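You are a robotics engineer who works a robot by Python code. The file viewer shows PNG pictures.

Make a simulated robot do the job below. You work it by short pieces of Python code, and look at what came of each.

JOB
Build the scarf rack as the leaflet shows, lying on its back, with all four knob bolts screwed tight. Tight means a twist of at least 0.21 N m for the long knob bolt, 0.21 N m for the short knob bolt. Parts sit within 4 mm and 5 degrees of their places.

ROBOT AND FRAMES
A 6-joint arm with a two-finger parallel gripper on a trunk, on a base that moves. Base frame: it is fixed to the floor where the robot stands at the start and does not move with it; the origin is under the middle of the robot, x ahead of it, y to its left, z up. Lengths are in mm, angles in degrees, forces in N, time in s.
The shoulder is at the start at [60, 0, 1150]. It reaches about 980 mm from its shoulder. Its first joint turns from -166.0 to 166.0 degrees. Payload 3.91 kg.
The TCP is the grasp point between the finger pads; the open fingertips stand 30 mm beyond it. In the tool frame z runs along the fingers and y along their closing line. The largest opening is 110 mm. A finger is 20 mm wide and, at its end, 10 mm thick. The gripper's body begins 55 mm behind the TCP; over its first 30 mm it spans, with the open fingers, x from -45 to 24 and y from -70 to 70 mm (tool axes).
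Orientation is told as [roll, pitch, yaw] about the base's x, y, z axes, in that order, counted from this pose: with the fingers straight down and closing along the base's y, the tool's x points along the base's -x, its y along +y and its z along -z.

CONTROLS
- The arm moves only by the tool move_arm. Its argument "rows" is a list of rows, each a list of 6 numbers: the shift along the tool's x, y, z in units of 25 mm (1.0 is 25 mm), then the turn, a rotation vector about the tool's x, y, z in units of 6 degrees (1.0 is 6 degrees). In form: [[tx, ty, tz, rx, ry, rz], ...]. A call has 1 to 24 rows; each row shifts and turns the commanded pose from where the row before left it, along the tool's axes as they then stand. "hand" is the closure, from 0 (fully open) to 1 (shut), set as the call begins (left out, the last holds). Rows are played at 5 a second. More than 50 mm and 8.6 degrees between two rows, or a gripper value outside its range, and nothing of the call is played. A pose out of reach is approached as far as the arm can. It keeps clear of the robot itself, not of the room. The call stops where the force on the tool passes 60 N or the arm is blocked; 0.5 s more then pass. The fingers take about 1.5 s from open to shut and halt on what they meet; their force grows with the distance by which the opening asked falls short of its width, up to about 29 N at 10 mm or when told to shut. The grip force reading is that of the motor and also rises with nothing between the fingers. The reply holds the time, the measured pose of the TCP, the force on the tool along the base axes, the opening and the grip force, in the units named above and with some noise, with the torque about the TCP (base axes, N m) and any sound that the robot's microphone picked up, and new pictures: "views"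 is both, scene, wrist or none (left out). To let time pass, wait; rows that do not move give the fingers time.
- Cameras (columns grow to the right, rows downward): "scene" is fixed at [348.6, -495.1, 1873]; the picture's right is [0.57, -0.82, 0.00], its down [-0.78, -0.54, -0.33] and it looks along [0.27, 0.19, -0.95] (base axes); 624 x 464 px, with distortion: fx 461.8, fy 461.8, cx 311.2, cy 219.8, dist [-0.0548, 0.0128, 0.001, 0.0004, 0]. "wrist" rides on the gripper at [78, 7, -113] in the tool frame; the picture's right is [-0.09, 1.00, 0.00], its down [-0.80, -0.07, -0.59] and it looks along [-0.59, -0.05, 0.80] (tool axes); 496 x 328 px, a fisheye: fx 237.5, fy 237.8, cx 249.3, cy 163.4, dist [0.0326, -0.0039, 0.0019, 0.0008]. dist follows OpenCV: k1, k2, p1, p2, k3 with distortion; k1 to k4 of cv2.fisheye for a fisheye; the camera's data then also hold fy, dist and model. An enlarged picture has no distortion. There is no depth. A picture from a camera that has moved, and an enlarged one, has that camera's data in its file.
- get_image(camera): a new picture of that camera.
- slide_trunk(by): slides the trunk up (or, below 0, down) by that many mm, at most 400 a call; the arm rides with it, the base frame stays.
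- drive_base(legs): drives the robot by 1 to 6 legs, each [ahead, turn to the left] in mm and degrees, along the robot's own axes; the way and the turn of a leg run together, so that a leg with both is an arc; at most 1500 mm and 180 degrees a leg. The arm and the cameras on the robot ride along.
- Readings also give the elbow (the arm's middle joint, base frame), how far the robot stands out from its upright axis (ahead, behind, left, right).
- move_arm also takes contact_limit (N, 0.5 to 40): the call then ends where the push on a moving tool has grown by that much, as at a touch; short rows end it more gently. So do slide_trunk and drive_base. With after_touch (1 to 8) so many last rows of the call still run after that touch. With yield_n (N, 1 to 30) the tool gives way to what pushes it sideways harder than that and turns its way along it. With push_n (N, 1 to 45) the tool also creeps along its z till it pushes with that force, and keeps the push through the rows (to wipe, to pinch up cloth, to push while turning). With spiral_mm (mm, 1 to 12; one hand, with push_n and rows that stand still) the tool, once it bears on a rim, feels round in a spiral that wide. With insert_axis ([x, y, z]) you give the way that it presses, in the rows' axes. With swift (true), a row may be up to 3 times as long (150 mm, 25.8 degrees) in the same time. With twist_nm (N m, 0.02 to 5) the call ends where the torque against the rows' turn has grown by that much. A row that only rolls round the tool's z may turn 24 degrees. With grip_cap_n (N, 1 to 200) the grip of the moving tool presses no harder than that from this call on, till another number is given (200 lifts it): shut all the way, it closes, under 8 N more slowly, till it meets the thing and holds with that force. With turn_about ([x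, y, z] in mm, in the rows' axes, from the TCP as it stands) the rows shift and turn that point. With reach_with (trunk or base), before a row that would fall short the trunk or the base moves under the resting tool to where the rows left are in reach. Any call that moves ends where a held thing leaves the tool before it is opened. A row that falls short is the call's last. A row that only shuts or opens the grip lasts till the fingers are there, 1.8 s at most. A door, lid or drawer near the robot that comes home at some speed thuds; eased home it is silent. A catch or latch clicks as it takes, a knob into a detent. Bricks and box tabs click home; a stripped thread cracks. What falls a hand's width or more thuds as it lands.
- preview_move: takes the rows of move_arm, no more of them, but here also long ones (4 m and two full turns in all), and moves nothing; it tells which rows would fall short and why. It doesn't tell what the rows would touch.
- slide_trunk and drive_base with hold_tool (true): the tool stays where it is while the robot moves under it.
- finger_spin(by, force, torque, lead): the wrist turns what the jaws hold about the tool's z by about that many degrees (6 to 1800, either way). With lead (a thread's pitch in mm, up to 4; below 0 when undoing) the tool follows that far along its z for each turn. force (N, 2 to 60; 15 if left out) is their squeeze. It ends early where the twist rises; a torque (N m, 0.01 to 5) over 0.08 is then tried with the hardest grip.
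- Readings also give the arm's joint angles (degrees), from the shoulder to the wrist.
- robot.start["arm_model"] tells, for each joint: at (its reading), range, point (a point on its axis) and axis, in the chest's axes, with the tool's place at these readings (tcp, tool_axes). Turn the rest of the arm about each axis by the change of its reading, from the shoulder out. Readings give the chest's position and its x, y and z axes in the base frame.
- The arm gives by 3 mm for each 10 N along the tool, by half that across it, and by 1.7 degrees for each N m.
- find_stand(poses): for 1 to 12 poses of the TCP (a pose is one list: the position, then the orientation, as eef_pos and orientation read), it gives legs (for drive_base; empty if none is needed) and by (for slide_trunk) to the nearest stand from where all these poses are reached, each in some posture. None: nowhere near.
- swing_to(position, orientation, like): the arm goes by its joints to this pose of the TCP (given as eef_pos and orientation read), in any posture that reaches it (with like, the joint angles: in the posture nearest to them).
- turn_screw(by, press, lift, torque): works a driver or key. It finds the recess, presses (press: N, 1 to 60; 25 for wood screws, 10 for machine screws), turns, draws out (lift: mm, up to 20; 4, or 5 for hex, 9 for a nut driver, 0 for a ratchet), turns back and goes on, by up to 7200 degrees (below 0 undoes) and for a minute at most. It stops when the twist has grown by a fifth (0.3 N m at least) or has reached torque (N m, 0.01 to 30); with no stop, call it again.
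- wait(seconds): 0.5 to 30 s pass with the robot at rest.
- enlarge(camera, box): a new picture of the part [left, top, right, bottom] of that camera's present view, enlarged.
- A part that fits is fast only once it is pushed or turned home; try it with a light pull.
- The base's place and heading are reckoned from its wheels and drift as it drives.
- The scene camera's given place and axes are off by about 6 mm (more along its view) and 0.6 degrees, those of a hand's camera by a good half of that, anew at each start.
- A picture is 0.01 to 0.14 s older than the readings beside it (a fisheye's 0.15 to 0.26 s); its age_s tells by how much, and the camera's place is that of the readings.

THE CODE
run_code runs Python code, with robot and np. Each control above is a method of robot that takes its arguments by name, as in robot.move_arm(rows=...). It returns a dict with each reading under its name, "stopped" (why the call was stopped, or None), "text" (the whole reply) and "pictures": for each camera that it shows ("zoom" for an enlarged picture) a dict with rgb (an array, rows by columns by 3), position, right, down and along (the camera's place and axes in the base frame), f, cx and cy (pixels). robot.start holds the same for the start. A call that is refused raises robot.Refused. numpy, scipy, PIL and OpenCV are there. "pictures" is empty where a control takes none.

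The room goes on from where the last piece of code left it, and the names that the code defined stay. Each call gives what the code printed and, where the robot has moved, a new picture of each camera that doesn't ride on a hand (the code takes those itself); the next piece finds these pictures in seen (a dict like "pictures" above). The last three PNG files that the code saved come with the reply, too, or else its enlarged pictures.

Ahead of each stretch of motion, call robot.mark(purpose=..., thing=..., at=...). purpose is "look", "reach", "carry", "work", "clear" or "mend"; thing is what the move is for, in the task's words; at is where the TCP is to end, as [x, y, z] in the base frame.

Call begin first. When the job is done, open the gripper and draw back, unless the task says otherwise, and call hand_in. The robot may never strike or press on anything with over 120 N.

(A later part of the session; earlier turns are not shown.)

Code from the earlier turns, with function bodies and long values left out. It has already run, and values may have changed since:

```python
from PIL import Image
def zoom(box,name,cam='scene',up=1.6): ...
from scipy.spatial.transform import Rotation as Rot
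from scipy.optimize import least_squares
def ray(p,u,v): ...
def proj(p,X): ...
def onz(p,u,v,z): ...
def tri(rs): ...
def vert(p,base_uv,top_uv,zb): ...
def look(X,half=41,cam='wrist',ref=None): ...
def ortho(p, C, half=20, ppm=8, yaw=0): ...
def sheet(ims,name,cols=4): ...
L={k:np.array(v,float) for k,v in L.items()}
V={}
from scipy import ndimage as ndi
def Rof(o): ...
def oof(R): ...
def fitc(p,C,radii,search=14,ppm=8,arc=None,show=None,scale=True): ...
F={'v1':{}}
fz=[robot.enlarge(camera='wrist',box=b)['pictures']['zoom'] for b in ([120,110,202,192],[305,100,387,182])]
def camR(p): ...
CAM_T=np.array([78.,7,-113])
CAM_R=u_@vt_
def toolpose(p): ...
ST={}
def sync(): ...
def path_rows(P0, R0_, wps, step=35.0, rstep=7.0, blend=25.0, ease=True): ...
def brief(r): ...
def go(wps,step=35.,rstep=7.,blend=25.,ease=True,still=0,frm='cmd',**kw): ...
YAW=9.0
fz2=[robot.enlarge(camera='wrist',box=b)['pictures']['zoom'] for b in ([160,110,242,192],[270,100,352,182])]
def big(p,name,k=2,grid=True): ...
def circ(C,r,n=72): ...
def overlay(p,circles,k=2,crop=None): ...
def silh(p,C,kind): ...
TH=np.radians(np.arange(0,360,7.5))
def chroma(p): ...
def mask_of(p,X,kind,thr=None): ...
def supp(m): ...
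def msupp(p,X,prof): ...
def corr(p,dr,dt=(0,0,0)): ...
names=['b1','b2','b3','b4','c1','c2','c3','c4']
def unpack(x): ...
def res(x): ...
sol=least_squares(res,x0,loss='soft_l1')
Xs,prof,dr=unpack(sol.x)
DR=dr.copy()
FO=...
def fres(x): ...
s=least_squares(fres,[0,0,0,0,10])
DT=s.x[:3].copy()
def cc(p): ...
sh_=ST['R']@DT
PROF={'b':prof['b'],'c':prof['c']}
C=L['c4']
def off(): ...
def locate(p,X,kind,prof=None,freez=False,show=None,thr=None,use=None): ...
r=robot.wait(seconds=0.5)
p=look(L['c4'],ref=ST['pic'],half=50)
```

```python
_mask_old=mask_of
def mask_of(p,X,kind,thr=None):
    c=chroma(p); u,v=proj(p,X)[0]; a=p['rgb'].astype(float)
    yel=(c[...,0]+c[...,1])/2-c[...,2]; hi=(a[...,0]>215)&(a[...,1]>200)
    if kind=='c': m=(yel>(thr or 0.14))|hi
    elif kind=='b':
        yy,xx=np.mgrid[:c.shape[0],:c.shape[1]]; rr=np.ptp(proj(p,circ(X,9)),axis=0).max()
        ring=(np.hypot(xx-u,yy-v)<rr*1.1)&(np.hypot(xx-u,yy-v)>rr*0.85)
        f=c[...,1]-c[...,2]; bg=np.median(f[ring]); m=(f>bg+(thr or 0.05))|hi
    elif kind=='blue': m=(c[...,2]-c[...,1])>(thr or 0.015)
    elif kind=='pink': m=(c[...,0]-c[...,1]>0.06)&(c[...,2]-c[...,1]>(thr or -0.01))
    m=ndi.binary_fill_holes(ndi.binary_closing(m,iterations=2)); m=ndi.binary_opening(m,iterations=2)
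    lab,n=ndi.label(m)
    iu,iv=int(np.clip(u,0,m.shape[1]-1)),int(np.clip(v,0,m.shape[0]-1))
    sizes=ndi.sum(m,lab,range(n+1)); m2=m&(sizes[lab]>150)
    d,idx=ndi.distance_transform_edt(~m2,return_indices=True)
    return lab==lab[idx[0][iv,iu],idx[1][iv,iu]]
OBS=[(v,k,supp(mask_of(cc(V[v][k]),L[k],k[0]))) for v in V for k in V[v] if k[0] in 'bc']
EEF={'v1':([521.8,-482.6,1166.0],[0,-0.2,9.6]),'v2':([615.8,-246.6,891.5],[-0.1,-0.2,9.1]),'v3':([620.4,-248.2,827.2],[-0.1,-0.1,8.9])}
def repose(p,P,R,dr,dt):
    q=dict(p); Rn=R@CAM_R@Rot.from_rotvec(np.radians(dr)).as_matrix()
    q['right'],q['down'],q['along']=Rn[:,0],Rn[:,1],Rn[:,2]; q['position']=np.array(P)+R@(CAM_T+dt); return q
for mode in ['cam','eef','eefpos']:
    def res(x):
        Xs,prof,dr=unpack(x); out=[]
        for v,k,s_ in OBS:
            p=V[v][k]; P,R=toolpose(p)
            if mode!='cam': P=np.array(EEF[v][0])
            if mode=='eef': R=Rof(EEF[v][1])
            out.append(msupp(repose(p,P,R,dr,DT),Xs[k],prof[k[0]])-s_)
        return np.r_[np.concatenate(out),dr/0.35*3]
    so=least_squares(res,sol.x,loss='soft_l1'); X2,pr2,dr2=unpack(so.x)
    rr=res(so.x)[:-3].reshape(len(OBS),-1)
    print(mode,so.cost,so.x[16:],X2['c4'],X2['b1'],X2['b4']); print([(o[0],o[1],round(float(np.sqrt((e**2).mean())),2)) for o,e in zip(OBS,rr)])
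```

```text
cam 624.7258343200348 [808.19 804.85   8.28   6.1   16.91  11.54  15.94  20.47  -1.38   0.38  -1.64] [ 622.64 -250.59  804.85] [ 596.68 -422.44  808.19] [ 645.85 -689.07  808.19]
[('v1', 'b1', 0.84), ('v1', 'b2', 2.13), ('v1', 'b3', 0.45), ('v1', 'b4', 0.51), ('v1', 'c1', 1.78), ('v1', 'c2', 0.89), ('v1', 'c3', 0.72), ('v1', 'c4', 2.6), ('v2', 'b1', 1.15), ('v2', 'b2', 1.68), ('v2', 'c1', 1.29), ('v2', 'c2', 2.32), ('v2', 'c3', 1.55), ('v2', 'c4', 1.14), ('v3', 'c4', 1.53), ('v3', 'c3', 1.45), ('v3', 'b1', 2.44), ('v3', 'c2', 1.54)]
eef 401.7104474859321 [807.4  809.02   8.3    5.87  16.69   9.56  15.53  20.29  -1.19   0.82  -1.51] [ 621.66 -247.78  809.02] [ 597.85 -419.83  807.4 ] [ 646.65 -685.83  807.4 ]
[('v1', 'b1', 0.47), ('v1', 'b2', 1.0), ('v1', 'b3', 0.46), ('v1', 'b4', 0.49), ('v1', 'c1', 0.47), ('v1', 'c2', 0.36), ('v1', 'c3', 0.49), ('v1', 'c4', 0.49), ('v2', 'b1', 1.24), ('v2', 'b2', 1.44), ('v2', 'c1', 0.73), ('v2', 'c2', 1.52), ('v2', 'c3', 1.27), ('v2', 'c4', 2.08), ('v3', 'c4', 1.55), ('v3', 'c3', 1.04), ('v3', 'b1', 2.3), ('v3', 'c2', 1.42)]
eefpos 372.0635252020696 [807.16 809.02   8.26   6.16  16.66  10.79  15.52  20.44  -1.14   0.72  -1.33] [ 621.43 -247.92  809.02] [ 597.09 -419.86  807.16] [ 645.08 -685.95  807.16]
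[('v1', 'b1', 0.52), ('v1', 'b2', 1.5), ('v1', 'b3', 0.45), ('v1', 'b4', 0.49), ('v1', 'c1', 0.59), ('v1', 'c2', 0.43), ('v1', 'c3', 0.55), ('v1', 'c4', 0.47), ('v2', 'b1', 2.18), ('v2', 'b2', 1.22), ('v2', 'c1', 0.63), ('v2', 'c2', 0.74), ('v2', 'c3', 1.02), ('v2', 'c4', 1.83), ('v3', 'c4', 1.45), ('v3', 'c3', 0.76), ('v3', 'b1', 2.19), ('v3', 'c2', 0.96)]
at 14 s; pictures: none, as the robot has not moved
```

```python
vs=list(V)
def res(x):
    Xs,prof,dr=unpack(x); out=[]; e=x[27:].reshape(-1,6)
    for v,k,s_ in OBS:
        p=V[v][k]; P,R=toolpose(p); i=vs.index(v)
        out.append(msupp(repose(p,P+e[i,:3],Rot.from_rotvec(np.radians(e[i,3:])).as_matrix()@R,dr,DT),Xs[k],prof[k[0]])-s_)
    return np.r_[np.concatenate(out),dr/0.35*3,(e[:,:3]/1.5*3).ravel(),(e[:,3:]/0.1*3).ravel()]
so=least_squares(res,np.r_[sol.x,np.zeros(18)],loss='soft_l1'); X2,pr2,dr2=unpack(so.x)
rr=res(so.x)[:len(OBS)*len(TH)].reshape(len(OBS),-1)
print(so.cost,so.x[16:27],so.x[27:].reshape(-1,6),X2,sep='\n'); print([(o[0],o[1],round(float(np.sqrt((e**2).mean())),2)) for o,e in zip(OBS,rr)])
PROF=pr2
def intool(X): return ST['R'].T@(np.array(X)-ST['P'])
p=look(L['c4'],ref=ST['pic'],half=50); sh=[]
for fz_ in (False,True):
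    Y,e=locate(p,L['c4'],'c',freez=fz_,show=sh); print(Y,e,intool(Y))
sheet(sh,'a.png')
```

```text
126.03014534419385
[804.99 807.34   8.24   6.09  16.67  10.16  15.51  20.43  -0.06  -0.01   0.06]
[[ 0.12 -0.2  -0.01  0.02 -0.   -0.04]
 [ 0.5  -0.24 -0.75 -0.07 -0.    0.04]
 [-1.29  0.65  0.84  0.02 -0.   -0.  ]]
{'b1': array([ 587.62, -422.05,  804.99]), 'b2': array([ 600.88, -510.81,  804.99]), 'b3': array([ 614.18, -599.45,  804.99]), 'b4': array([ 627.38, -688.14,  804.99]), 'c1': array([566.83,   8.96, 807.34]), 'c2': array([630.05, -41.1 , 807.34]), 'c3': array([ 630.29, -140.79,  807.34]), 'c4': array([ 616.35, -250.94,  807.34])}
[('v1', 'b1', 0.35), ('v1', 'b2', 0.49), ('v1', 'b3', 0.43), ('v1', 'b4', 0.45), ('v1', 'c1', 0.39), ('v1', 'c2', 0.38), ('v1', 'c3', 0.43), ('v1', 'c4', 0.39), ('v2', 'b1', 0.67), ('v2', 'b2', 0.92), ('v2', 'c1', 0.42), ('v2', 'c2', 0.44), ('v2', 'c3', 0.76), ('v2', 'c4', 0.82), ('v3', 'c4', 0.84), ('v3', 'c3', 0.67), ('v3', 'b1', 0.82), ('v3', 'c2', 0.46)]
[ 616.73 -250.89  809.01] 2.81 [ 2.49 -0.06 17.02]
[ 617.95 -250.82  806.28] 0.86 [ 1.27 -0.17 19.75]
at 14 s; pictures: a.png
```

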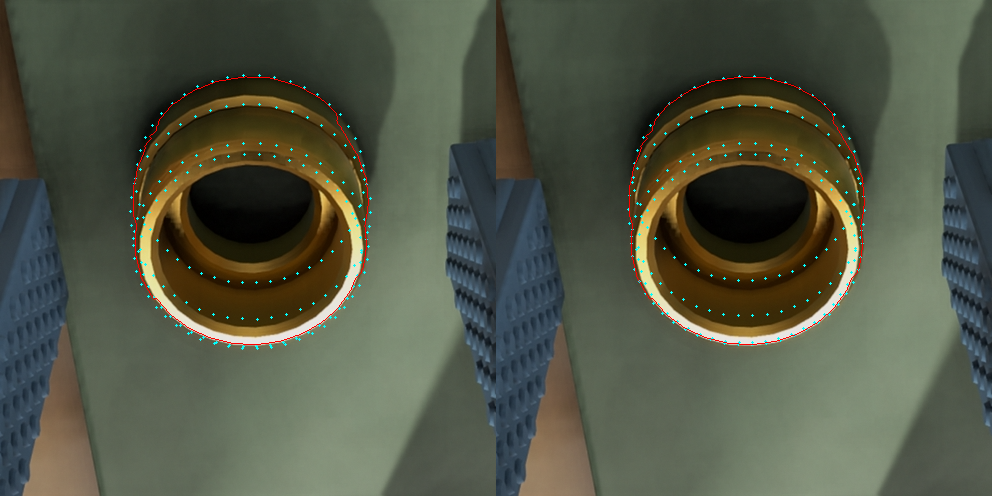

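```python
DR=dr2.copy(); s=least_squares(fres,[0,0,0,0,10]); print(s.x); DT=s.x[:3].copy()
for k in names: L[k]=X2[k].copy()
# from now on the pictures are posed with the commanded pose (free air)
def cc(p): return repose(p,p.get('tP',ST['cP']),p.get('tR',ST['R']),DR,DT)
def snap(X,half=45):
    ref=cc(ST['pic']); u,v=proj(ref,X)[0]
    u=np.clip(u,half,496-half); v=np.clip(v,half,328-half)
    p=dict(robot.enlarge(camera='wrist',box=[float(u-half),float(v-half),float(u+half),float(v+half)])['pictures']['zoom'])
    p['tP']=ST['cP'].copy(); p['tR']=ST['R'].copy(); return p
def intool(X): return ST['R'].T@(np.array(X)-ST['cP'])
Y,e=locate(snap(L['c4'],50),L['c4'],'c',freez=True); print(Y,e,intool(Y))
robot.mark(purpose='reach',thing='collar',at=[Y[0],Y[1],Y[2]+18])
r=go([(np.r_[Y[:2],Y[2]+18],None)],ease=False,hand=1.0,still=3)
```

```text
[-1.28 -1.21  1.33  0.62  9.65]
[ 616.06 -250.14  806.63] 0.8 [ 1.32 -0.11 19.66]
{'stopped': None, 'clock': 14.4, 'eef_pos': [617.8, -248.6, 826.4], 'orientation': [-0.1, -0.1, 8.9], 'contact_force': [0.9, -0.1, 2.3], 'wrist_torque': [0.01, -0.01, -0.02], 'grip_width': 31.0, 'gripper_force': 29.1}
    ['mean force: [-0.16, -0.17, 1.32]', "joints allow a turn about the tool's z of: [180.0, -160.0]"]
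  cam-pose [ 616.62 -249.5   826.18] [-0.06  0.02  9.03] err [0.56 0.64 1.55] rows 4
at 14 s; pictures: scene, 072_zoom.png
```

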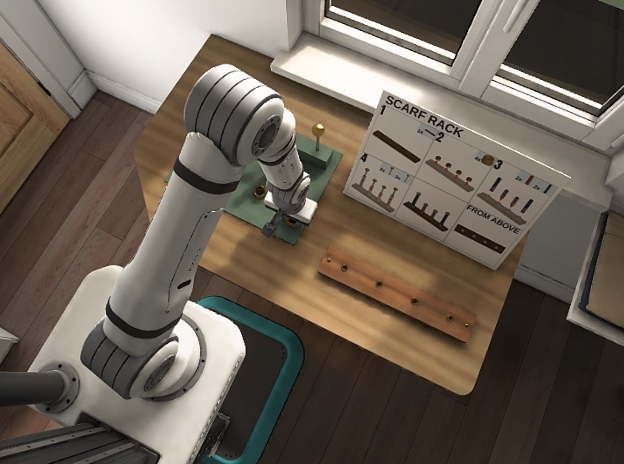

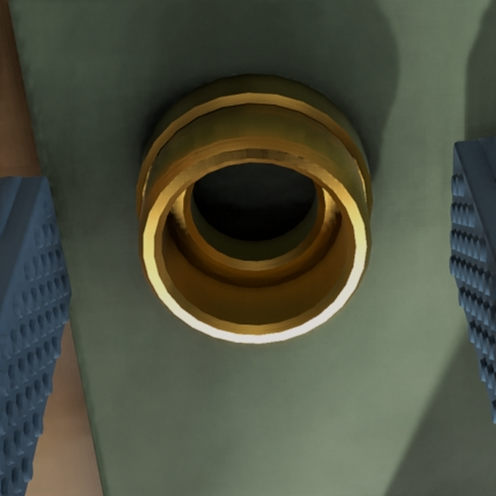

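```python
sh=[]
Y,e=locate(snap(Y,50),Y,'c',freez=True,show=sh); HELD=intool(Y); print(Y,e,HELD)
B=L['b1']
robot.mark(purpose='carry',thing='collar',at=[B[0],B[1],B[2]+33])
P=ST['cP']
r=go([(P+[0,0,60],None),(np.r_[B[:2],B[2]+38.5+66],None)],blend=40,still=1)
pb=snap(B,41); Yb,e=locate(pb,B,'b',show=sh); print('boss',Yb,e,intool(Yb),locate(pb,B,'b',freez=True))
Xh=ST['cP']+ST['R']@HELD; ph=snap(Xh,60); sh.append(overlay(cc(ph),[(Xh+[0,0,dz],r_) for dz,r_ in PROF['c']],1))
sheet(sh,'a.png',3)
```

```text
[ 615.77 -250.36  806.72] 1.84 [ 0.32 -0.15 17.91]
{'stopped': None, 'clock': 16.4, 'eef_pos': [590.9, -423.2, 911.2], 'orientation': [-0.1, -0.1, 8.9], 'contact_force': [0.6, 0.1, -0.1], 'wrist_torque': [0.02, -0.01, 0.01], 'grip_width': 31.0, 'gripper_force': 29.1}
    ["joints allow a turn about the tool's z of: [200.0, -140.0]"]
  cam-pose [ 588.2  -422.93  911.84] [-0.09 -0.02  8.97] err [ 0.58 -0.87  2.35] rows 9
boss [ 587.56 -421.18  804.99] 1.08 [ -0.04   1.04 104.5 ] (array([ 586.49, -421.3 ,  807.91]), 0.94)
at 16 s; pictures: scene, a.png
```

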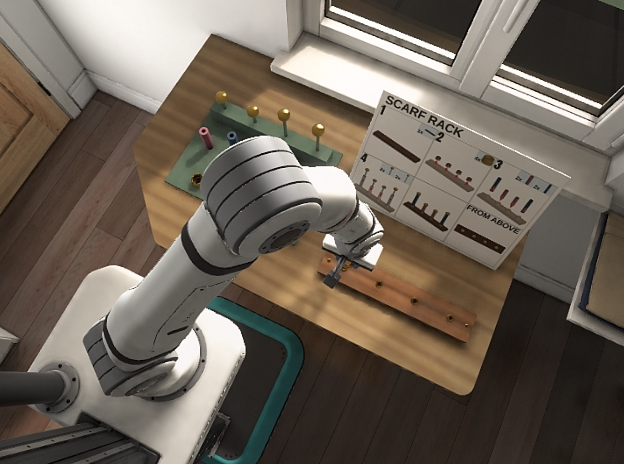

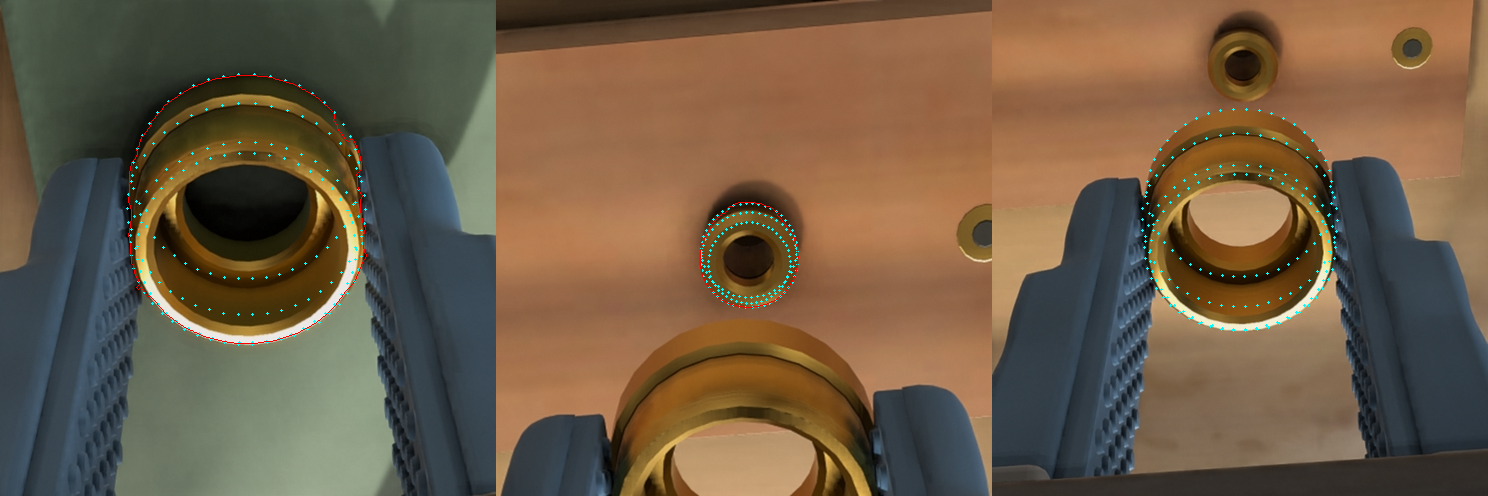

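```python
L['b1']=Yb.copy()
T=Yb-ST['R']@HELD; zs=Yb[2]-6.1+20.4+HELD[2]
robot.mark(purpose='carry',thing='collar',at=[T[0],T[1],zs])
r=go([(np.r_[T[:2],zs+6.1+5],None)],step=25)
r=go([(np.r_[T[:2],zs-4],None)],step=2.5,ease=False,contact_limit=5)
print(zs)
sheet([snap(Yb,60)['rgb']],'a.png')
```

```text
{'stopped': None, 'clock': 17.6, 'eef_pos': [588.9, -421.1, 849.3], 'orientation': [-0.1, -0.1, 8.9], 'contact_force': [0.0, 0.8, -0.8], 'wrist_torque': [0.01, 0.02, 0.02], 'grip_width': 31.0, 'gripper_force': 29.2}
    ["joints allow a turn about the tool's z of: [210.0, -140.0]"]
  cam-pose [ 587.25 -421.02  849.87] [-0.07 -0.05  9.01] err [-0.59 -0.07  1.57] rows 4
{'stopped': "stopped in row 7: the force on the tool changed by as much as was asked; the commanded pose now lies on the row's line, as far along as the tool got", 'clock': 19.5, 'eef_pos': [589.4, -421.0, 838.3], 'orientation': [-0.1, -0.1, 8.9], 'contact_force': [0.3, -0.2, 1.7], 'wrist_torque': [-0.01, -0.01, -0.01], 'grip_width': 30.1, 'gripper_force': 29.2}
    ["joints allow a turn about the tool's z of: [210.0, -140.0]", "stopped in row 7: the force on the tool changed by as much as was asked; the commanded pose now lies on the row's line, as far along as the tool got"]
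  cam-pose [ 586.75 -421.11  838.17] [-0.06 -0.05  8.93] err [-1.08 -0.15  4.98] rows 7
837.1991906483286
at 20 s; pictures: scene, a.png
```

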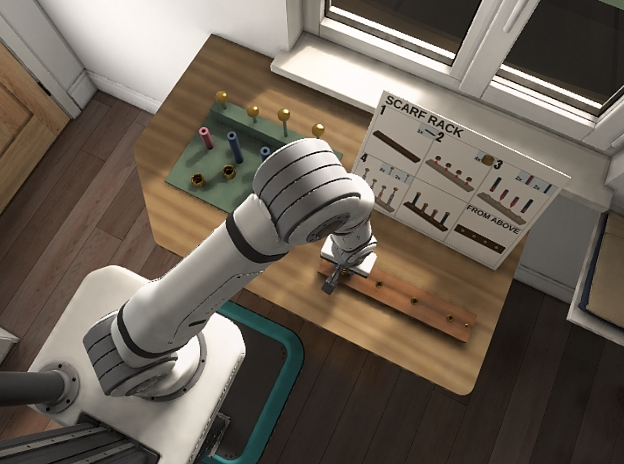

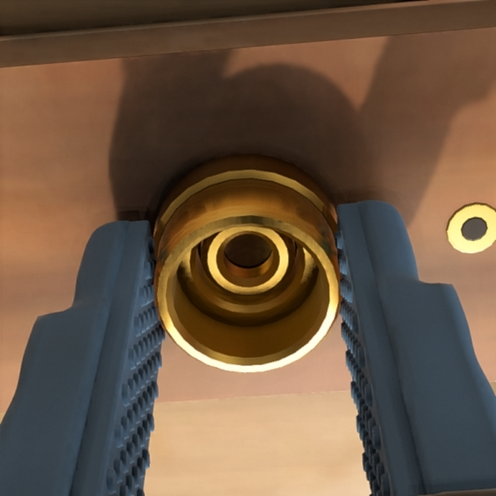

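```python
ST['cP']=np.r_[T[:2],836.8]; ST['cR']=Rof([0,0.15,YAW])
E=so.x[27:].reshape(-1,6)
def vp(v,k):
    p=V[v][k]; P,R=toolpose(p); e=E[vs.index(v)]; return repose(p,P+e[:3],Rot.from_rotvec(np.radians(e[3:])).as_matrix()@R,DR,DT)
for k,uv in [('t1',(352,92)),('t2',(231,236))]:
    u1=proj(V['v1'][k],F['v1'][k]+[0.5,0.9,0])[0]
    X,e=tri([ray(vp('v1',k),*u1),ray(vp('v2','t2'),*uv)]); print(k,X,e); L[k]=X
u1=proj(V['v1']['t3'],F['v1']['t3']+[0.5,0.8,0])[0]; L['t3']=onz(vp('v1','t3'),*u1,L['t2'][2]); 
L['t4']=np.r_[(2*L['t3']-L['t2'])[:2],L['t1'][2]]; print(L['t3'],L['t4'])
nn=np.array([np.cos(np.radians(YAW)),np.sin(np.radians(YAW)),0]); ll=np.array([-nn[1],nn[0],0])
for c,t in [('c2','t2'),('c3','t3'),('c1','t1')]: d=L[t]-L[c]; print(c,d@nn,d@ll,d[2])
sheet([overlay(vp(v,k),[(L[t],11.5),(np.r_[L[t][:2],787],11.5)],1) for v,k,t in [('v1','t1','t1'),('v1','t2','t2'),('v1','t3','t3'),('v2','t2','t2'),('v2','c3','t3'),('v2','c3','t4')]],'a.png',3)
```

```text
t1 [663.27  50.83 866.34] [0.14, 0.14]
t2 [675.67 -37.09 915.67] [0.2, 0.2]
[ 687.9  -126.16  915.67] [ 700.13 -215.24  866.34]
c2 45.68783367591117 -3.174240972326585 108.33054290534312
c3 59.19089914594641 5.429331260057928 108.33054290534312
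c1 101.80169989081153 26.261403090394694 59.005630259377654
at 20 s; pictures: a.png
```

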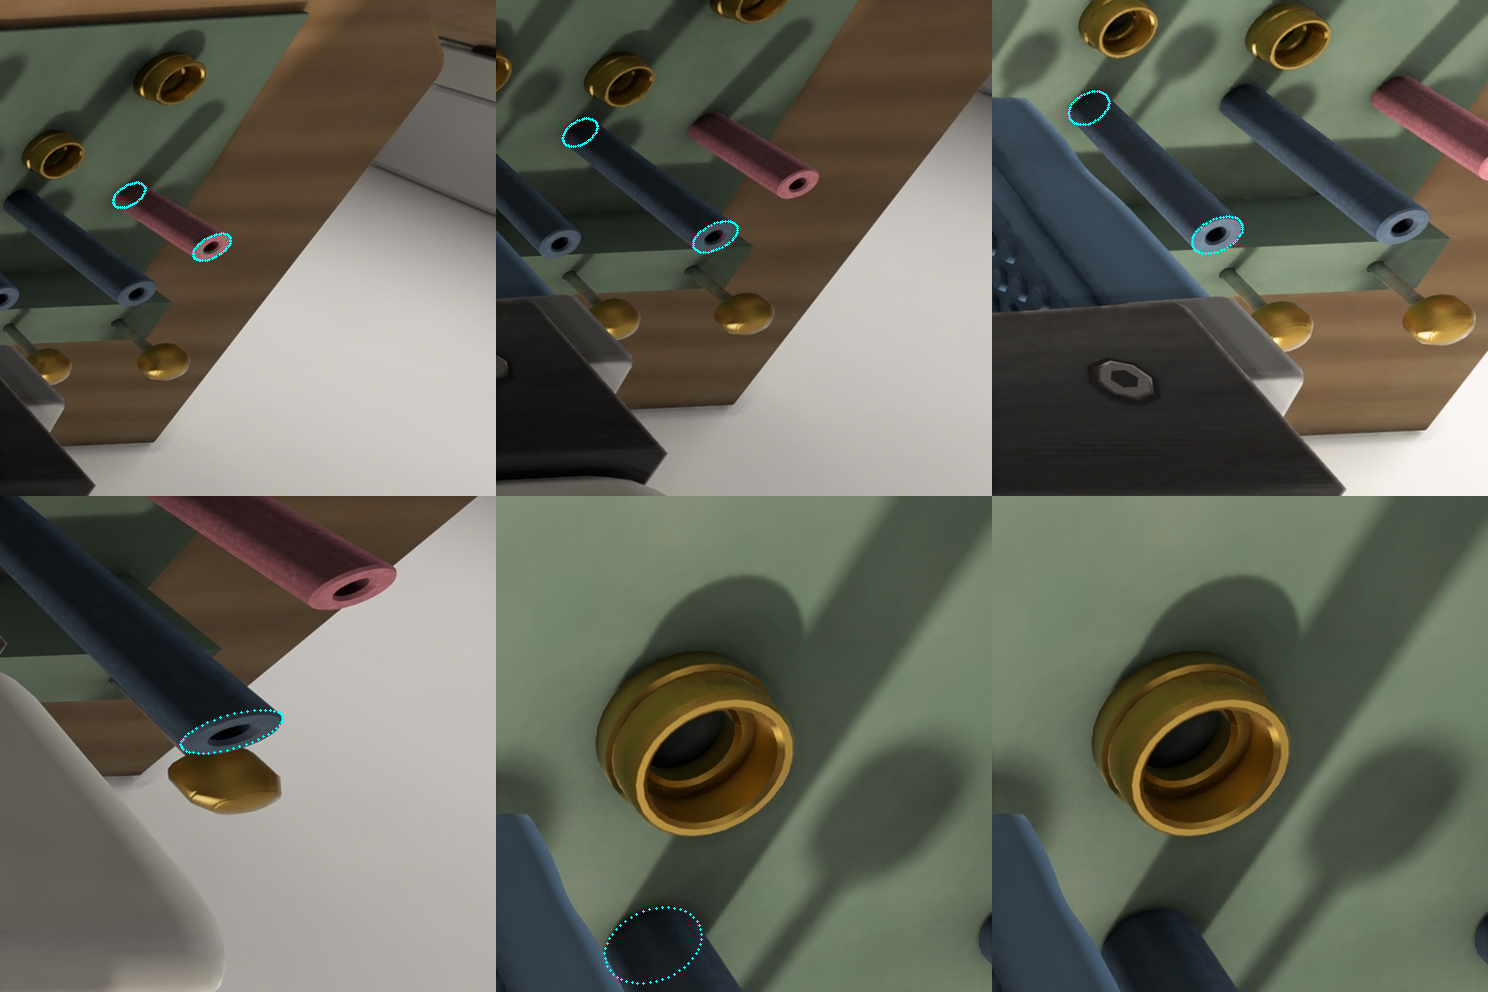

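```python
def go(wps,step=35.,rstep=7.,blend=25.,ease=True,still=0,pre=0,quiet=False,**kw):
    P0,Rr=ST['cP'].copy(),ST['cR'].copy(); e0=ST['P']-P0
    rows,P,R=path_rows(P0,Rr,wps,step,rstep,blend,ease)
    rows=[[0.]*6]*pre+rows+[[0.]*6]*still
    r=robot.move_arm(rows=rows,**kw); ST['r']=r
    ST['cP'],ST['cR']=P,R; a,b=sync()
    if r['stopped']:
        d=(P-P0)/np.linalg.norm(P-P0); ST['cP']=P0+d*((a-e0-P0)@d)
    print('t',r['clock'],'cmd',ST['cP'],'cam-cmd',a-ST['cP'],'eef-cmd',np.array(r['eef_pos'])-ST['cP'],'o',b,'F',r['contact_force'],r.get('mean force',''),'T',r['wrist_torque'],'w',r['grip_width'],r['gripper_force'],'rows',len(rows))
    if r['stopped']: print('   STOP',r['stopped'])
    for l in r['text'].split('\n'):
        if 'sound' in l or 'heard' in l or 'short' in l: print('   ',l)
    return r
TILT=[0,-18,YAW]; Rt=Rof(TILT); zt=Rt[:,2]
def collar_tcp(C): return np.array(C)+[0,0,-5.5]-24*zt
robot.mark(purpose='clear',thing='collar',at=[*ST['cP'][:2],880])
G=collar_tcp(L['c3']); P=ST['cP']
robot.move_arm(rows=[[0.]*6],hand=0.52)
robot.mark(purpose='reach',thing='collar',at=list(G))
r=go([(P+[0,0,55],None),(G+[0,0,45]-15*nn,TILT)],blend=35,still=1)
sh=[]; pc=snap(L['c3'],45)
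print(locate(pc,L['c3'],'c',show=sh),locate(pc,L['c3'],'c',freez=True,show=sh),L['c3'])
sh.append(ST['pic']['rgb']); sheet(sh,'a.png',3)
```

```text
t 23.3 cmd [ 608.15 -144.29  869.66] cam-cmd [ -6.21 -91.28   7.71] eef-cmd [ -4.75 -89.41   8.04] o [  0.18 -12.12   9.37] F [1.0, -0.3, -0.6]  T [0.0, 0.02, 0.04] w 52.1 0.1 rows 12
    out of reach, approached as far as the arm can: row 8 (row 8: joint 4, 6 at its end (1 is at the shoulder); short by 17.0 mm and 1.0 degrees)
(array([ 610.41, -142.26,  807.34]), 219.14) (array([ 555.15, -149.65,  916.2 ]), 30.93) [ 630.29 -140.79  807.34]
at 23 s; pictures: scene, a.png
```

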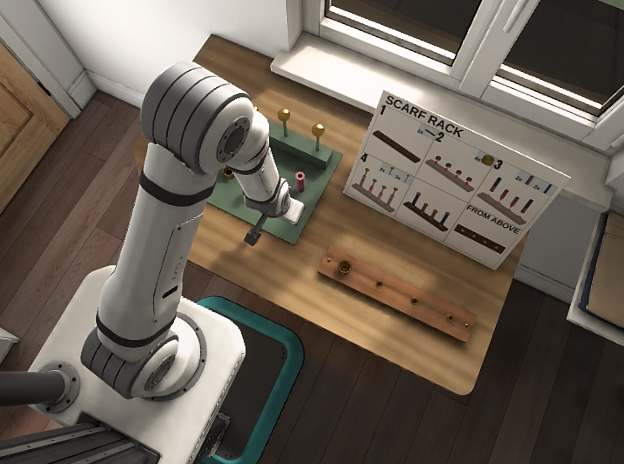

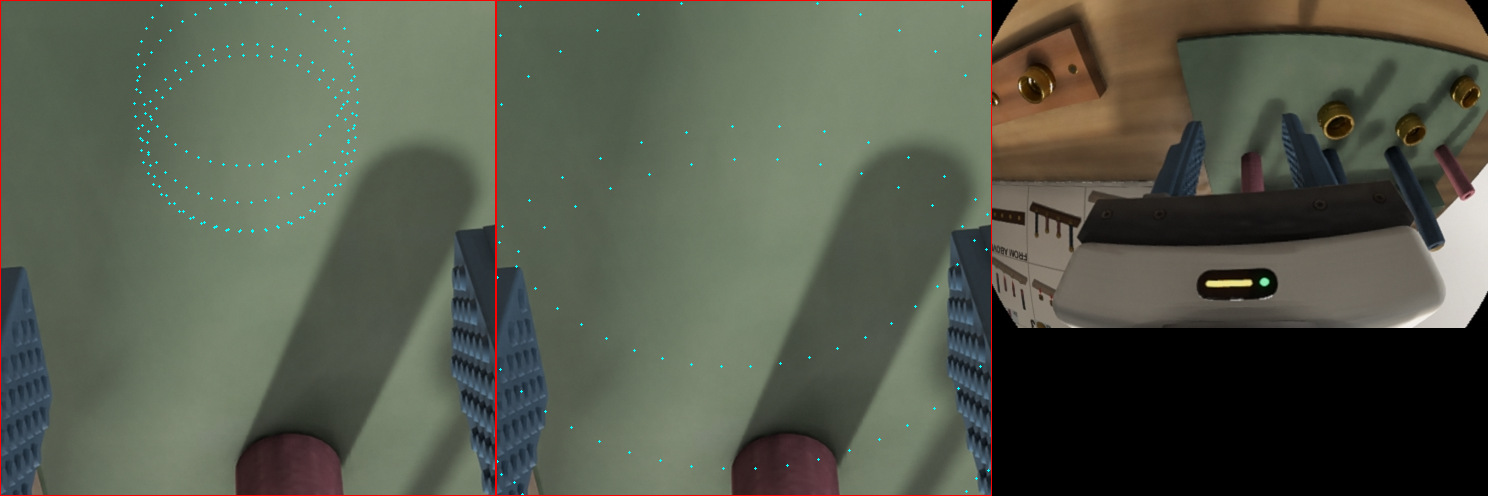

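```python
r=ST['r']; print(r['text'])
AM=robot.start['arm_model']
def fk(q,allpts=False):
    Tm=np.eye(4); pts=[]
    for a0,pt,ax,qi in zip(AM['at'],AM['point'],AM['axis'],q):
        pts.append((Tm@np.r_[pt,1])[:3])
        if np.linalg.norm(ax)<.5: continue
        Rj=Rot.from_rotvec(np.array(ax)/np.linalg.norm(ax)*np.radians(qi-a0)).as_matrix(); M=np.eye(4); M[:3,:3]=Rj; M[:3,3]=pt-Rj@pt; Tm=Tm@M
    P=(Tm@np.r_[AM['tcp'],1])[:3]; R=Tm[:3,:3]@np.array(AM['tool_axes']).T
    return (P,R,pts) if allpts else (P,R)
CH=np.array(r['chest position']); CA=np.array(r['chest axes']).T
def ik(P,R,dz=0,q0=(0,20,0,120,0,40,0)):
    def f(x):
        p,Rr=fk([x[0],x[1],0,*x[2:]]); return np.r_[CH+[0,0,dz]+CA@p-P,Rot.from_matrix((CA@Rr).T@R).as_rotvec()*300]
    s_=least_squares(f,[q0[0],q0[1],*q0[3:]]); return s_.x.round(0),round(s_.cost,1)
p_,R_=fk(r['joint angles']); print(CH+CA@p_,oof(CA@R_))
for dz in (0,-100,-180,-250):
    print(dz)
    for nm,P,R in [('c3',collar_tcp(L['c3']),Rt),('c2',collar_tcp(L['c2']),Rt),('c1',collar_tcp(L['c1']),Rt),('mid',np.array([590,-190,850.]),Rt),('b2',L['b2']+[0,0,35],Rt),('b1',L['b1']+[0,0,35],Rof([0,0,9])),('b4',L['b4']+[0,0,290],Rof([0,0,9])),('k1',np.array([761,70,980.]),Rof([0,0,9])),('k4',np.array([799,-200,1080.]),Rof([0,0,9]))]:
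        print('  ',nm,*ik(P,R,dz))
S=robot.get_image(camera='scene')['pictures']['scene']
for z in (850,950,1000): print(z,[ (round(float(onz(S,*uv,z)@nn)),round(float(onz(S,*uv,z)@ll))) for uv in [(245,345),(235,322),(200,450),(110,266)]])
print('centre',CH@nn,CH@ll,'table edge',onz(S,300,315,785)@nn)
zoom([20,220,330,464],'a.png')
```

```text
clock: 23.3
eef_pos: [603.4, -233.7, 877.7]
orientation: [0.2, -12.0, 9.3]
contact_force: [1.0, -0.3, -0.6]
wrist_torque: [0.0, 0.02, 0.04]
grip_width: 52.1
gripper_force: 0.1
joint angles: [9.0, 37.8, 0.0, 137.0, 163.9, 6.9, -172.6]
elbow: [487.0, -240.4, 1442.4]
out of reach, approached as far as the arm can: row 8 (row 8: joint 4, 6 at its end (1 is at the shoulder); short by 17.0 mm and 1.0 degrees)
joints allow a turn about the tool's z of: [340.0, 0.0]
trunk travel left (down, up): [-575.0, 35.0]
robot x, y, heading: [155.2, -256.3, 9.5]
stands out: [476.0, 260.0, 263.0, 263.0]
chest position: [155.7, -255.7, 1148.8]
chest axes: [[0.9859, 0.1671, 0.0001], [-0.1671, 0.9859, 0.0004], [-0.0001, -0.0004, 1.0]]
[ 602.94 -234.52  876.39] [  0.11 -11.99   9.39]
0
   c3 [ -6.  48. 132.   6. -18.  -0.] 0.0
   c2 [-20.  49. 126.  28. -13.  -8.] 0.0
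   c1 [-31.  48. 130.  35. -16.  -4.] 0.0
   mid [  1.  43. 140.  -1. -21.  -0.] 0.0
   b2 [ 50.  47. 122. -84. -14.  36.] 0.0
   b1 [ 35.  45. 125.  -0.  10. -34.] 0.0
   b4 [ 57.  36.  84.  -0.  60. -56.] 0.0
   k1 [-20.  48.  82.  -0.  51.  21.] 0.0
   k4 [ 5. 34. 89. -0. 56. -5.] 0.0
-100
   c3 [ -6.  31. 136.  21.  -5. -15.] 0.0
   c2 [-20.  33. 130.  91.  -6. -71.] 0.0
   c1 [-31.  32. 134.  84.  -9. -54.] 0.0
   mid [  1.  24. 143.  -2.  -6.   1.] 0.0
   b2 [  50.   33.  125. -126.  -17.   80.] 0.0
   b1 [ 35.  31. 127.  -0.  22. -34.] 0.0
   b4 [ 57.  31.  76.  -0.  73. -56.] 0.0
   k1 [-20.  40.  78.  -0.  61.  21.] 0.0
   k4 [ 5. 29. 82. -0. 69. -5.] 0.0
-180
   c3 [ -6.  19. 136. -14.   8.  20.] 0.0
   c2 [-20.  22. 129. -28.  13.  47.] 0.0
   c1 [-31.  20. 133. -40.  15.  69.] 0.0
   mid [  1.  11. 142.   1.  10.  -2.] 0.0
   b2 [ 50.  23. 124.  33.  25. -79.] 0.0
   b1 [ 35.  20. 126.  -0.  34. -34.] 0.0
   b4 [ 57.  30.  65.  -0.  85. -56.] 0.0
   k1 [-20.  37.  72.  -0.  71.  21.] 0.0
   k4 [ 5. 27. 73. -0. 81. -5.] 0.0
-250
   c3 [ -6.   9. 133.  -6.  20.  11.] 0.0
   c2 [-20.  13. 127. -16.  24.  34.] 0.0
   c1 [-31.  11. 131. -23.  25.  51.] 0.0
   mid [  1.   1. 138.   0.  23.  -1.] 0.0
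   b2 [ 50.  15. 121.  24.  34. -69.] 0.0
   b1 [ 35.  13. 123.  -0.  45. -34.] 0.0
   b4 [ 57.  32.  52.  -0.  97. -56.] 0.0
   k1 [-20.  35.  64.  -0.  81.  21.] 0.0
   k4 [ 5. 27. 61. -0. 92. -5.] 0.0
850 [(265, -386), (299, -343), (42, -402), (282, -24)]
950 [(265, -401), (296, -363), (64, -416), (281, -75)]
1000 [(266, -409), (294, -372), (75, -423), (280, -100)]
centre 113.78278191987592 -276.90875489694065 table edge 381.42797072907155
at 23 s; pictures: a.png
```

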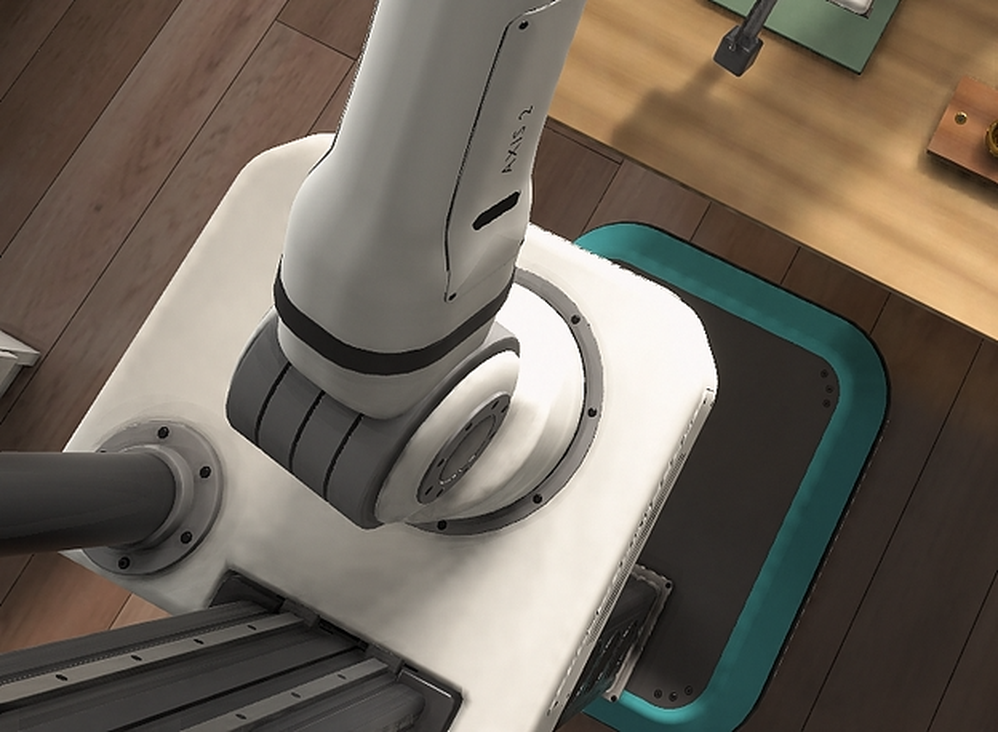

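```python
Pt=np.array([600,-160,925.]); q,c=ik(Pt,Rof([0,0,YAW])); print(q,c)
q7=np.array([q[0],q[1],0,*q[2:]]); q0=np.array(ST['r']['joint angles'])
for f in np.linspace(0,1,6):
    p_,R_=fk(q0+(q7-q0)*f); print(CH+CA@p_,oof(CA@R_))
robot.mark(purpose='mend',thing='collar',at=list(Pt))
r=robot.swing_to(position=list(Pt),orientation=[0,0,YAW],like=[float(x) for x in q7]); print(r['text'])
```

```text
[ -3.  32. 130.  -0.  18.   4.] 0.0
[ 602.94 -234.52  876.39] [  0.11 -11.99   9.39]
[ 617.9  -199.79  888.32] [  5.43 -14.42   8.95]
[ 617.38 -167.34  898.95] [ 10.5  -12.65   8.88]
[ 606.22 -147.71  907.19] [12.13 -7.55  9.48]
[ 595.94 -146.27  914.08] [ 8.51 -2.02  9.75]
[ 599.62 -159.51  923.09] [ 0.02 -0.01  8.61]
clock: 27.4
eef_pos: [601.1, -160.0, 924.2]
orientation: [0.0, 0.0, 8.9]
contact_force: [-0.3, -0.2, -0.1]
wrist_torque: [-0.02, 0.0, 0.02]
grip_width: 52.1
gripper_force: 0.1
joint angles: [-2.9, 31.8, 0.0, 129.9, -0.3, 18.3, 3.9]
elbow: [454.0, -192.0, 1469.5]
trunk travel left (down, up): [-575.0, 35.0]
robot x, y, heading: [155.2, -256.3, 9.5]
stands out: [501.0, 260.0, 263.0, 263.0]
chest position: [156.2, -255.1, 1148.8]
chest axes: [[0.986, 0.167, -0.0004], [-0.167, 0.986, -0.0001], [0.0004, 0.0002, 1.0]]
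at 27 s; pictures: scene
```

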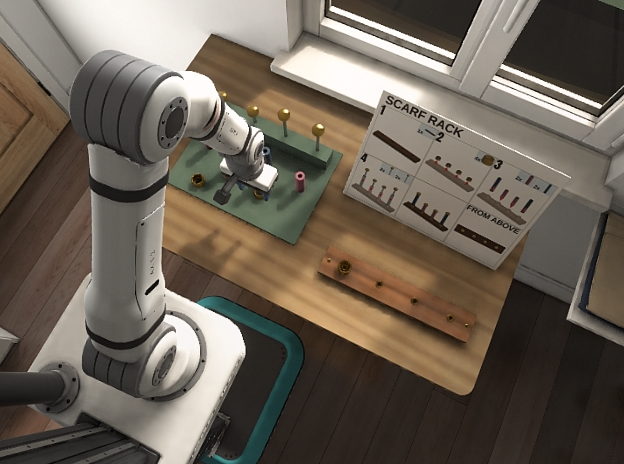

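```python
robot.mark(purpose='mend',thing='collar',at=list(Pt))
r=robot.slide_trunk(by=-250,hold_tool=True); print(r['text'])
a,b=sync(); print(a,b)
ST['cP']=(a+np.array(r['eef_pos'])-[1.5,0.5,0.5])/2; ST['cR']=Rof(b)
G=collar_tcp(L['c3'])
rows,_,_=path_rows(ST['cP'],ST['cR'],[(G+[0,0,40]-12*nn,TILT),(G,None),(G+[0,0,50],None),(L['b2']+[0,0,80],None),(L['b4']+[0,0,80],None)])
print(robot.preview_move(rows=rows)['text'])
```

```text
clock: 31.5
eef_pos: [599.7, -159.5, 925.7]
orientation: [0.0, -0.1, 9.0]
contact_force: [-0.1, -0.3, 0.0]
wrist_torque: [0.0, 0.01, 0.01]
grip_width: 52.1
gripper_force: 0.1
joint angles: [-2.9, 3.5, 0.0, 119.0, -0.1, 57.4, 3.6]
elbow: [275.0, -232.0, 1297.8]
trunk travel left (down, up): [-325.0, 285.0]
robot x, y, heading: [155.2, -256.3, 9.5]
stands out: [500.0, 260.0, 263.0, 263.0]
chest position: [155.3, -255.4, 901.6]
chest axes: [[0.986, 0.167, 0.0], [-0.167, 0.986, 0.0], [0.0, 0.0, 1.0]]
[ 598.13 -160.31  926.12] [-0.02  0.06  8.91]
every row is in reach
at 31 s; pictures: scene
```

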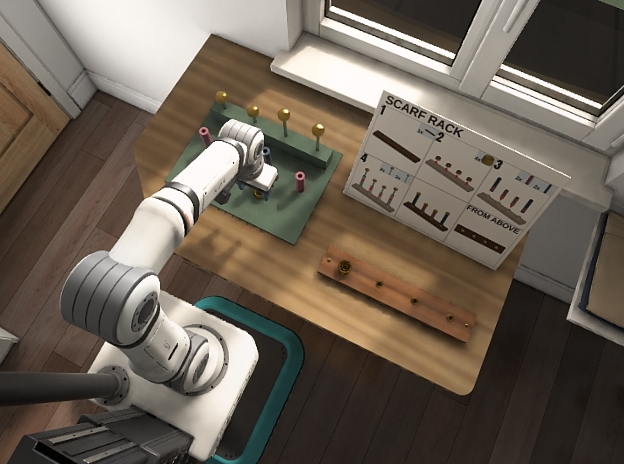

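```python
ST['cP']=np.array([599.,-160.,925.3]); ST['cR']=Rof([0,0,YAW])
robot.mark(purpose='reach',thing='collar',at=list(G))
r=go([(G+[0,0,30]-10*nn,TILT)],step=25,rstep=6,still=1)
sh=[]; pc=snap(L['c3'],45)
print(locate(pc,L['c3'],'c',show=sh),locate(pc,L['c3'],'c',freez=True,show=sh),L['c3'])
sh.append(ST['pic']['rgb']); sheet(sh,'a.png',3)
```

```text
t 32.9 cmd [ 613.09 -143.51  854.66] cam-cmd [-0.93  0.36 -0.12] eef-cmd [ 2.21  1.11 -0.56] o [ -0.08 -18.05   8.96] F [0.2, 0.6, 0.1]  T [-0.01, 0.02, 0.01] w 52.1 0.2 rows 6
(array([ 631.59, -139.93,  807.34]), 1.21) (array([ 630.81, -140.02,  808.32]), 0.85) [ 630.29 -140.79  807.34]
at 33 s; pictures: scene, a.png
```

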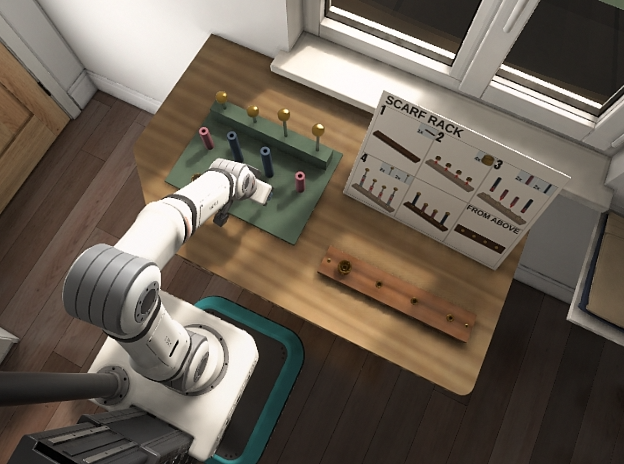

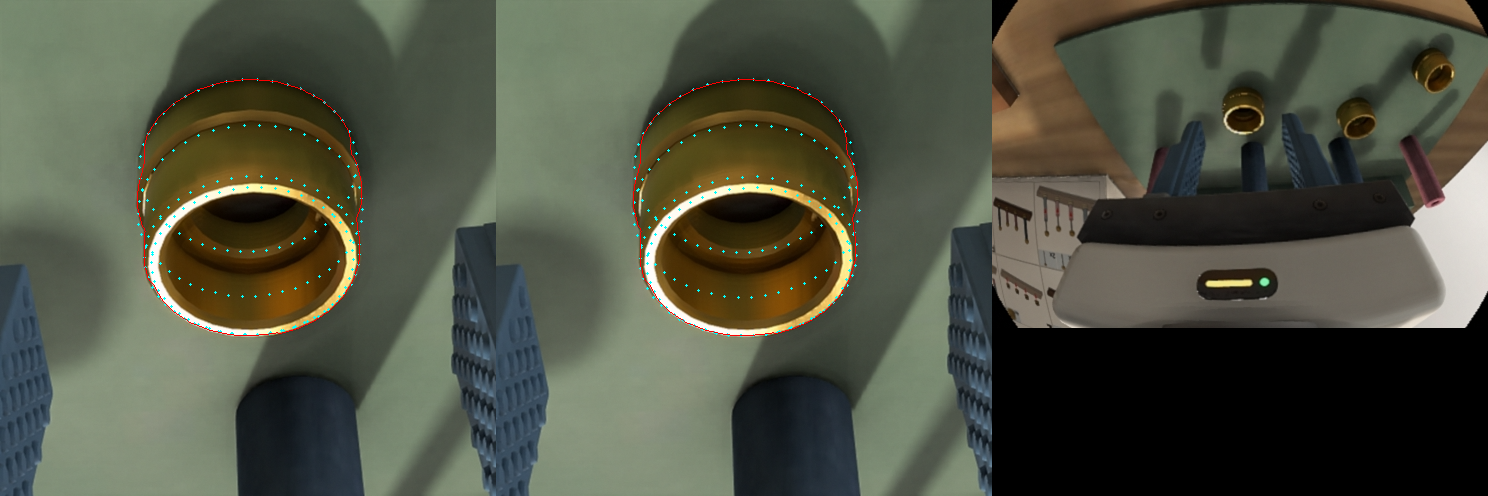

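```python
def pick_collar(C,bkey):
    global HELD,Yb
    G=collar_tcp(C); robot.mark(purpose='reach',thing='collar',at=list(G))
    go([(G,None)],step=20)
    r=robot.move_arm(rows=[[0.]*6],hand=1.0); print('grip',r['grip_width'],r['gripper_force'],r['contact_force']); sync()
    sh=[]; Y,e=locate(snap(C,50),C,'c',freez=True,show=sh); HELD=intool(Y); print('held',Y,e,HELD)
    assert 28<r['grip_width']<33 and np.linalg.norm(Y-C)<4
    B=L[bkey]; T=B+[0,0,20.4+42]-ST['R']@HELD
    robot.mark(purpose='carry',thing='collar',at=list(T-[0,0,48]))
    P=ST['cP']; up=np.r_[(P-20*nn)[:2],T[2]]
    go([(up,None),(T,None)],blend=35,step=42,still=1)
    pb=snap(B,41); Yb,e=locate(pb,B,'b',show=sh); print('boss',Yb,e,'was',B,locate(pb,B,'b',freez=True))
    Xh=ST['cP']+ST['R']@HELD; ph=snap(Xh,60); sh.append(overlay(cc(ph),[(Xh+[0,0,dz],r_) for dz,r_ in PROF['c']],1))
    sheet(sh,'a.png',3)
pick_collar(np.array([631.0,-140.0,808.0]),'b2')
```

```text
t 33.7 cmd [ 623.67 -141.16  825.33] cam-cmd [-1.58  1.8  -0.15] eef-cmd [-0.27  2.36 -1.03] o [  0.06 -18.02   8.88] F [0.4, -0.9, -0.2]  T [0.0, 0.01, 0.01] w 52.1 0.0 rows 3
grip 31.6 28.9 [-1.5, 0.9, 3.9]
held [ 630.88 -139.72  808.96] 2.93 [-1.94  0.32 17.83]
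t 37.4 cmd [ 593.68 -512.24  883.75] cam-cmd [ 0.54 -1.59 -0.05] eef-cmd [ 1.92 -0.16  1.05] o [  0.02 -17.98   8.99] F [0.5, 0.9, -1.0]  T [0.0, -0.01, -0.01] w 31.0 29.0 rows 13
boss [ 601.6  -509.48  804.99] 2.63 was [ 600.88 -510.81  804.99] (array([ 598.75, -509.81,  808.99]), 1.87)
at 37 s; pictures: scene, a.png
```

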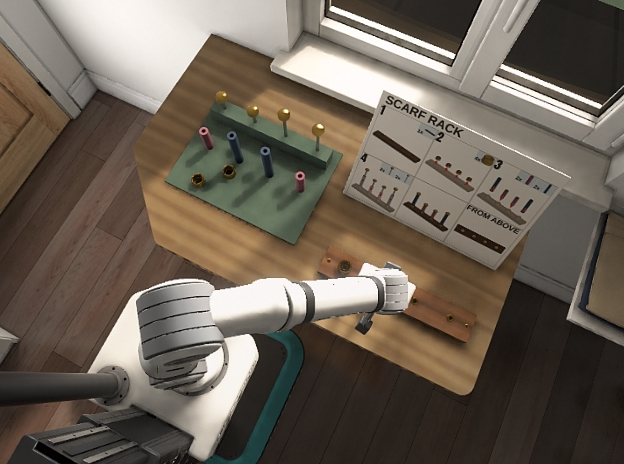

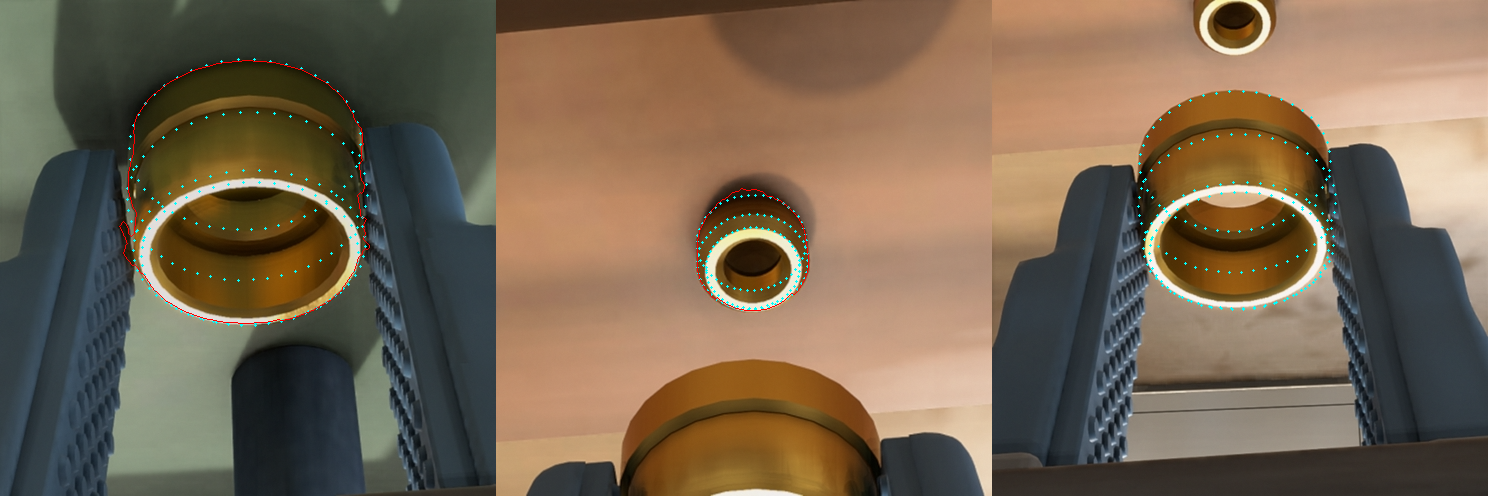

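```python
def place_collar(bkey):
    L[bkey]=Yb.copy()
    T=Yb+[0,0,-6.1+20.4]-ST['R']@HELD
    robot.mark(purpose='carry',thing='collar',at=list(T))
    go([(T+[0,0,11],None)],step=25)
    r=go([(T+[0,0,-4],None)],step=2.5,ease=False,contact_limit=5)
    print('expected',T,'gap',ST['cP'][2]-T[2])
    sheet([snap(Yb+[0,0,10],60)['rgb']],'a.png')
    return ST['cP'][2]-T[2]
HELD=HELD+ST['R'].T@(0.8*np.array([nn[0],nn[1],-0.9]))
place_collar('b2')
```

```text
t 38.4 cmd [ 593.61 -511.08  847.36] cam-cmd [-1.27 -0.12 -1.09] eef-cmd [ 0.49 -0.02 -0.06] o [  0.04 -17.92   8.94] F [0.0, 0.6, -0.8]  T [0.02, 0.02, -0.01] w 31.0 28.9 rows 3
t 40.0 cmd [ 593.61 -511.08  838.39] cam-cmd [-1.26 -0.27 -1.09] eef-cmd [-0.31 -0.82 -0.49] o [ -0.02 -17.98   8.92] F [0.2, 0.6, 0.8]  T [-0.01, 0.01, -0.01] w 31.0 29.3 rows 6
   STOP stopped in row 6: the force on the tool changed by as much as was asked; the commanded pose now lies on the row's line, as far along as the tool got
expected [ 593.61 -511.08  836.36] gap 2.0288832496808027
at 40 s; pictures: scene, a.png
```

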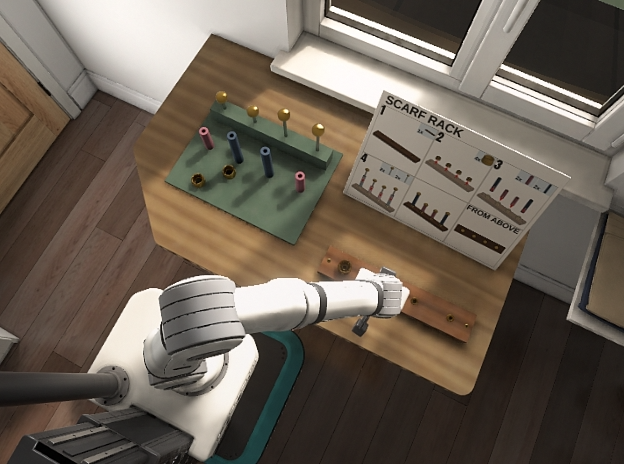

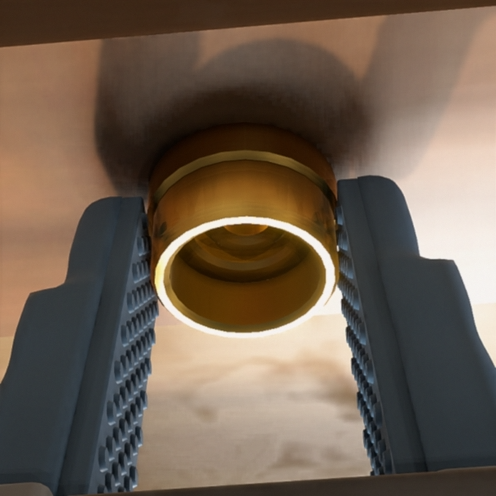

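```python
def release_and_next(Cn):
    p0=snap(Yb+[0,0,10],60)
    robot.mark(purpose='clear',thing='collar',at=list(ST['cP']+[0,0,45]))
    robot.move_arm(rows=[[0.]*6],hand=0.52); sync()
    p1=snap(Yb+[0,0,10],60); sh=[p0['rgb'],overlay(cc(p1),[(Yb+[0,0,14.3+dz],r_) for dz,r_ in PROF['c']],1)]
    G=collar_tcp(L[Cn]); P=ST['cP']
    robot.mark(purpose='reach',thing='collar',at=list(G))
    go([(P+[0,0,48]-12*nn,None),(G+[0,0,55]-30*nn-40*ll,None),(G+[0,0,30]-12*nn,None)],blend=35,step=42,still=1)
    pc=snap(L[Cn],45); Y,e=locate(pc,L[Cn],'c',freez=True,show=sh); print(Y,e,locate(pc,L[Cn],'c'),L[Cn])
    sheet(sh,'a.png',3); Image.fromarray(ST['pic']['rgb']).save('b.png'); return Y
Y=release_and_next('c2')
```

```text
t 44.0 cmd [610.87 -44.14 854.66] cam-cmd [-0.76 -1.06 -1.56] eef-cmd [-0.47 -0.16 -1.86] o [ -0.17 -17.92   8.84] F [-1.5, 0.2, 1.0]  T [0.0, -0.02, -0.03] w 53.0 0.1 rows 15
[631.97 -35.34 808.78] 1.35 (array([633.11, -35.14, 807.34]), 2.0) [630.05 -41.1  807.34]
at 44 s; pictures: scene, a.png, b.png
```

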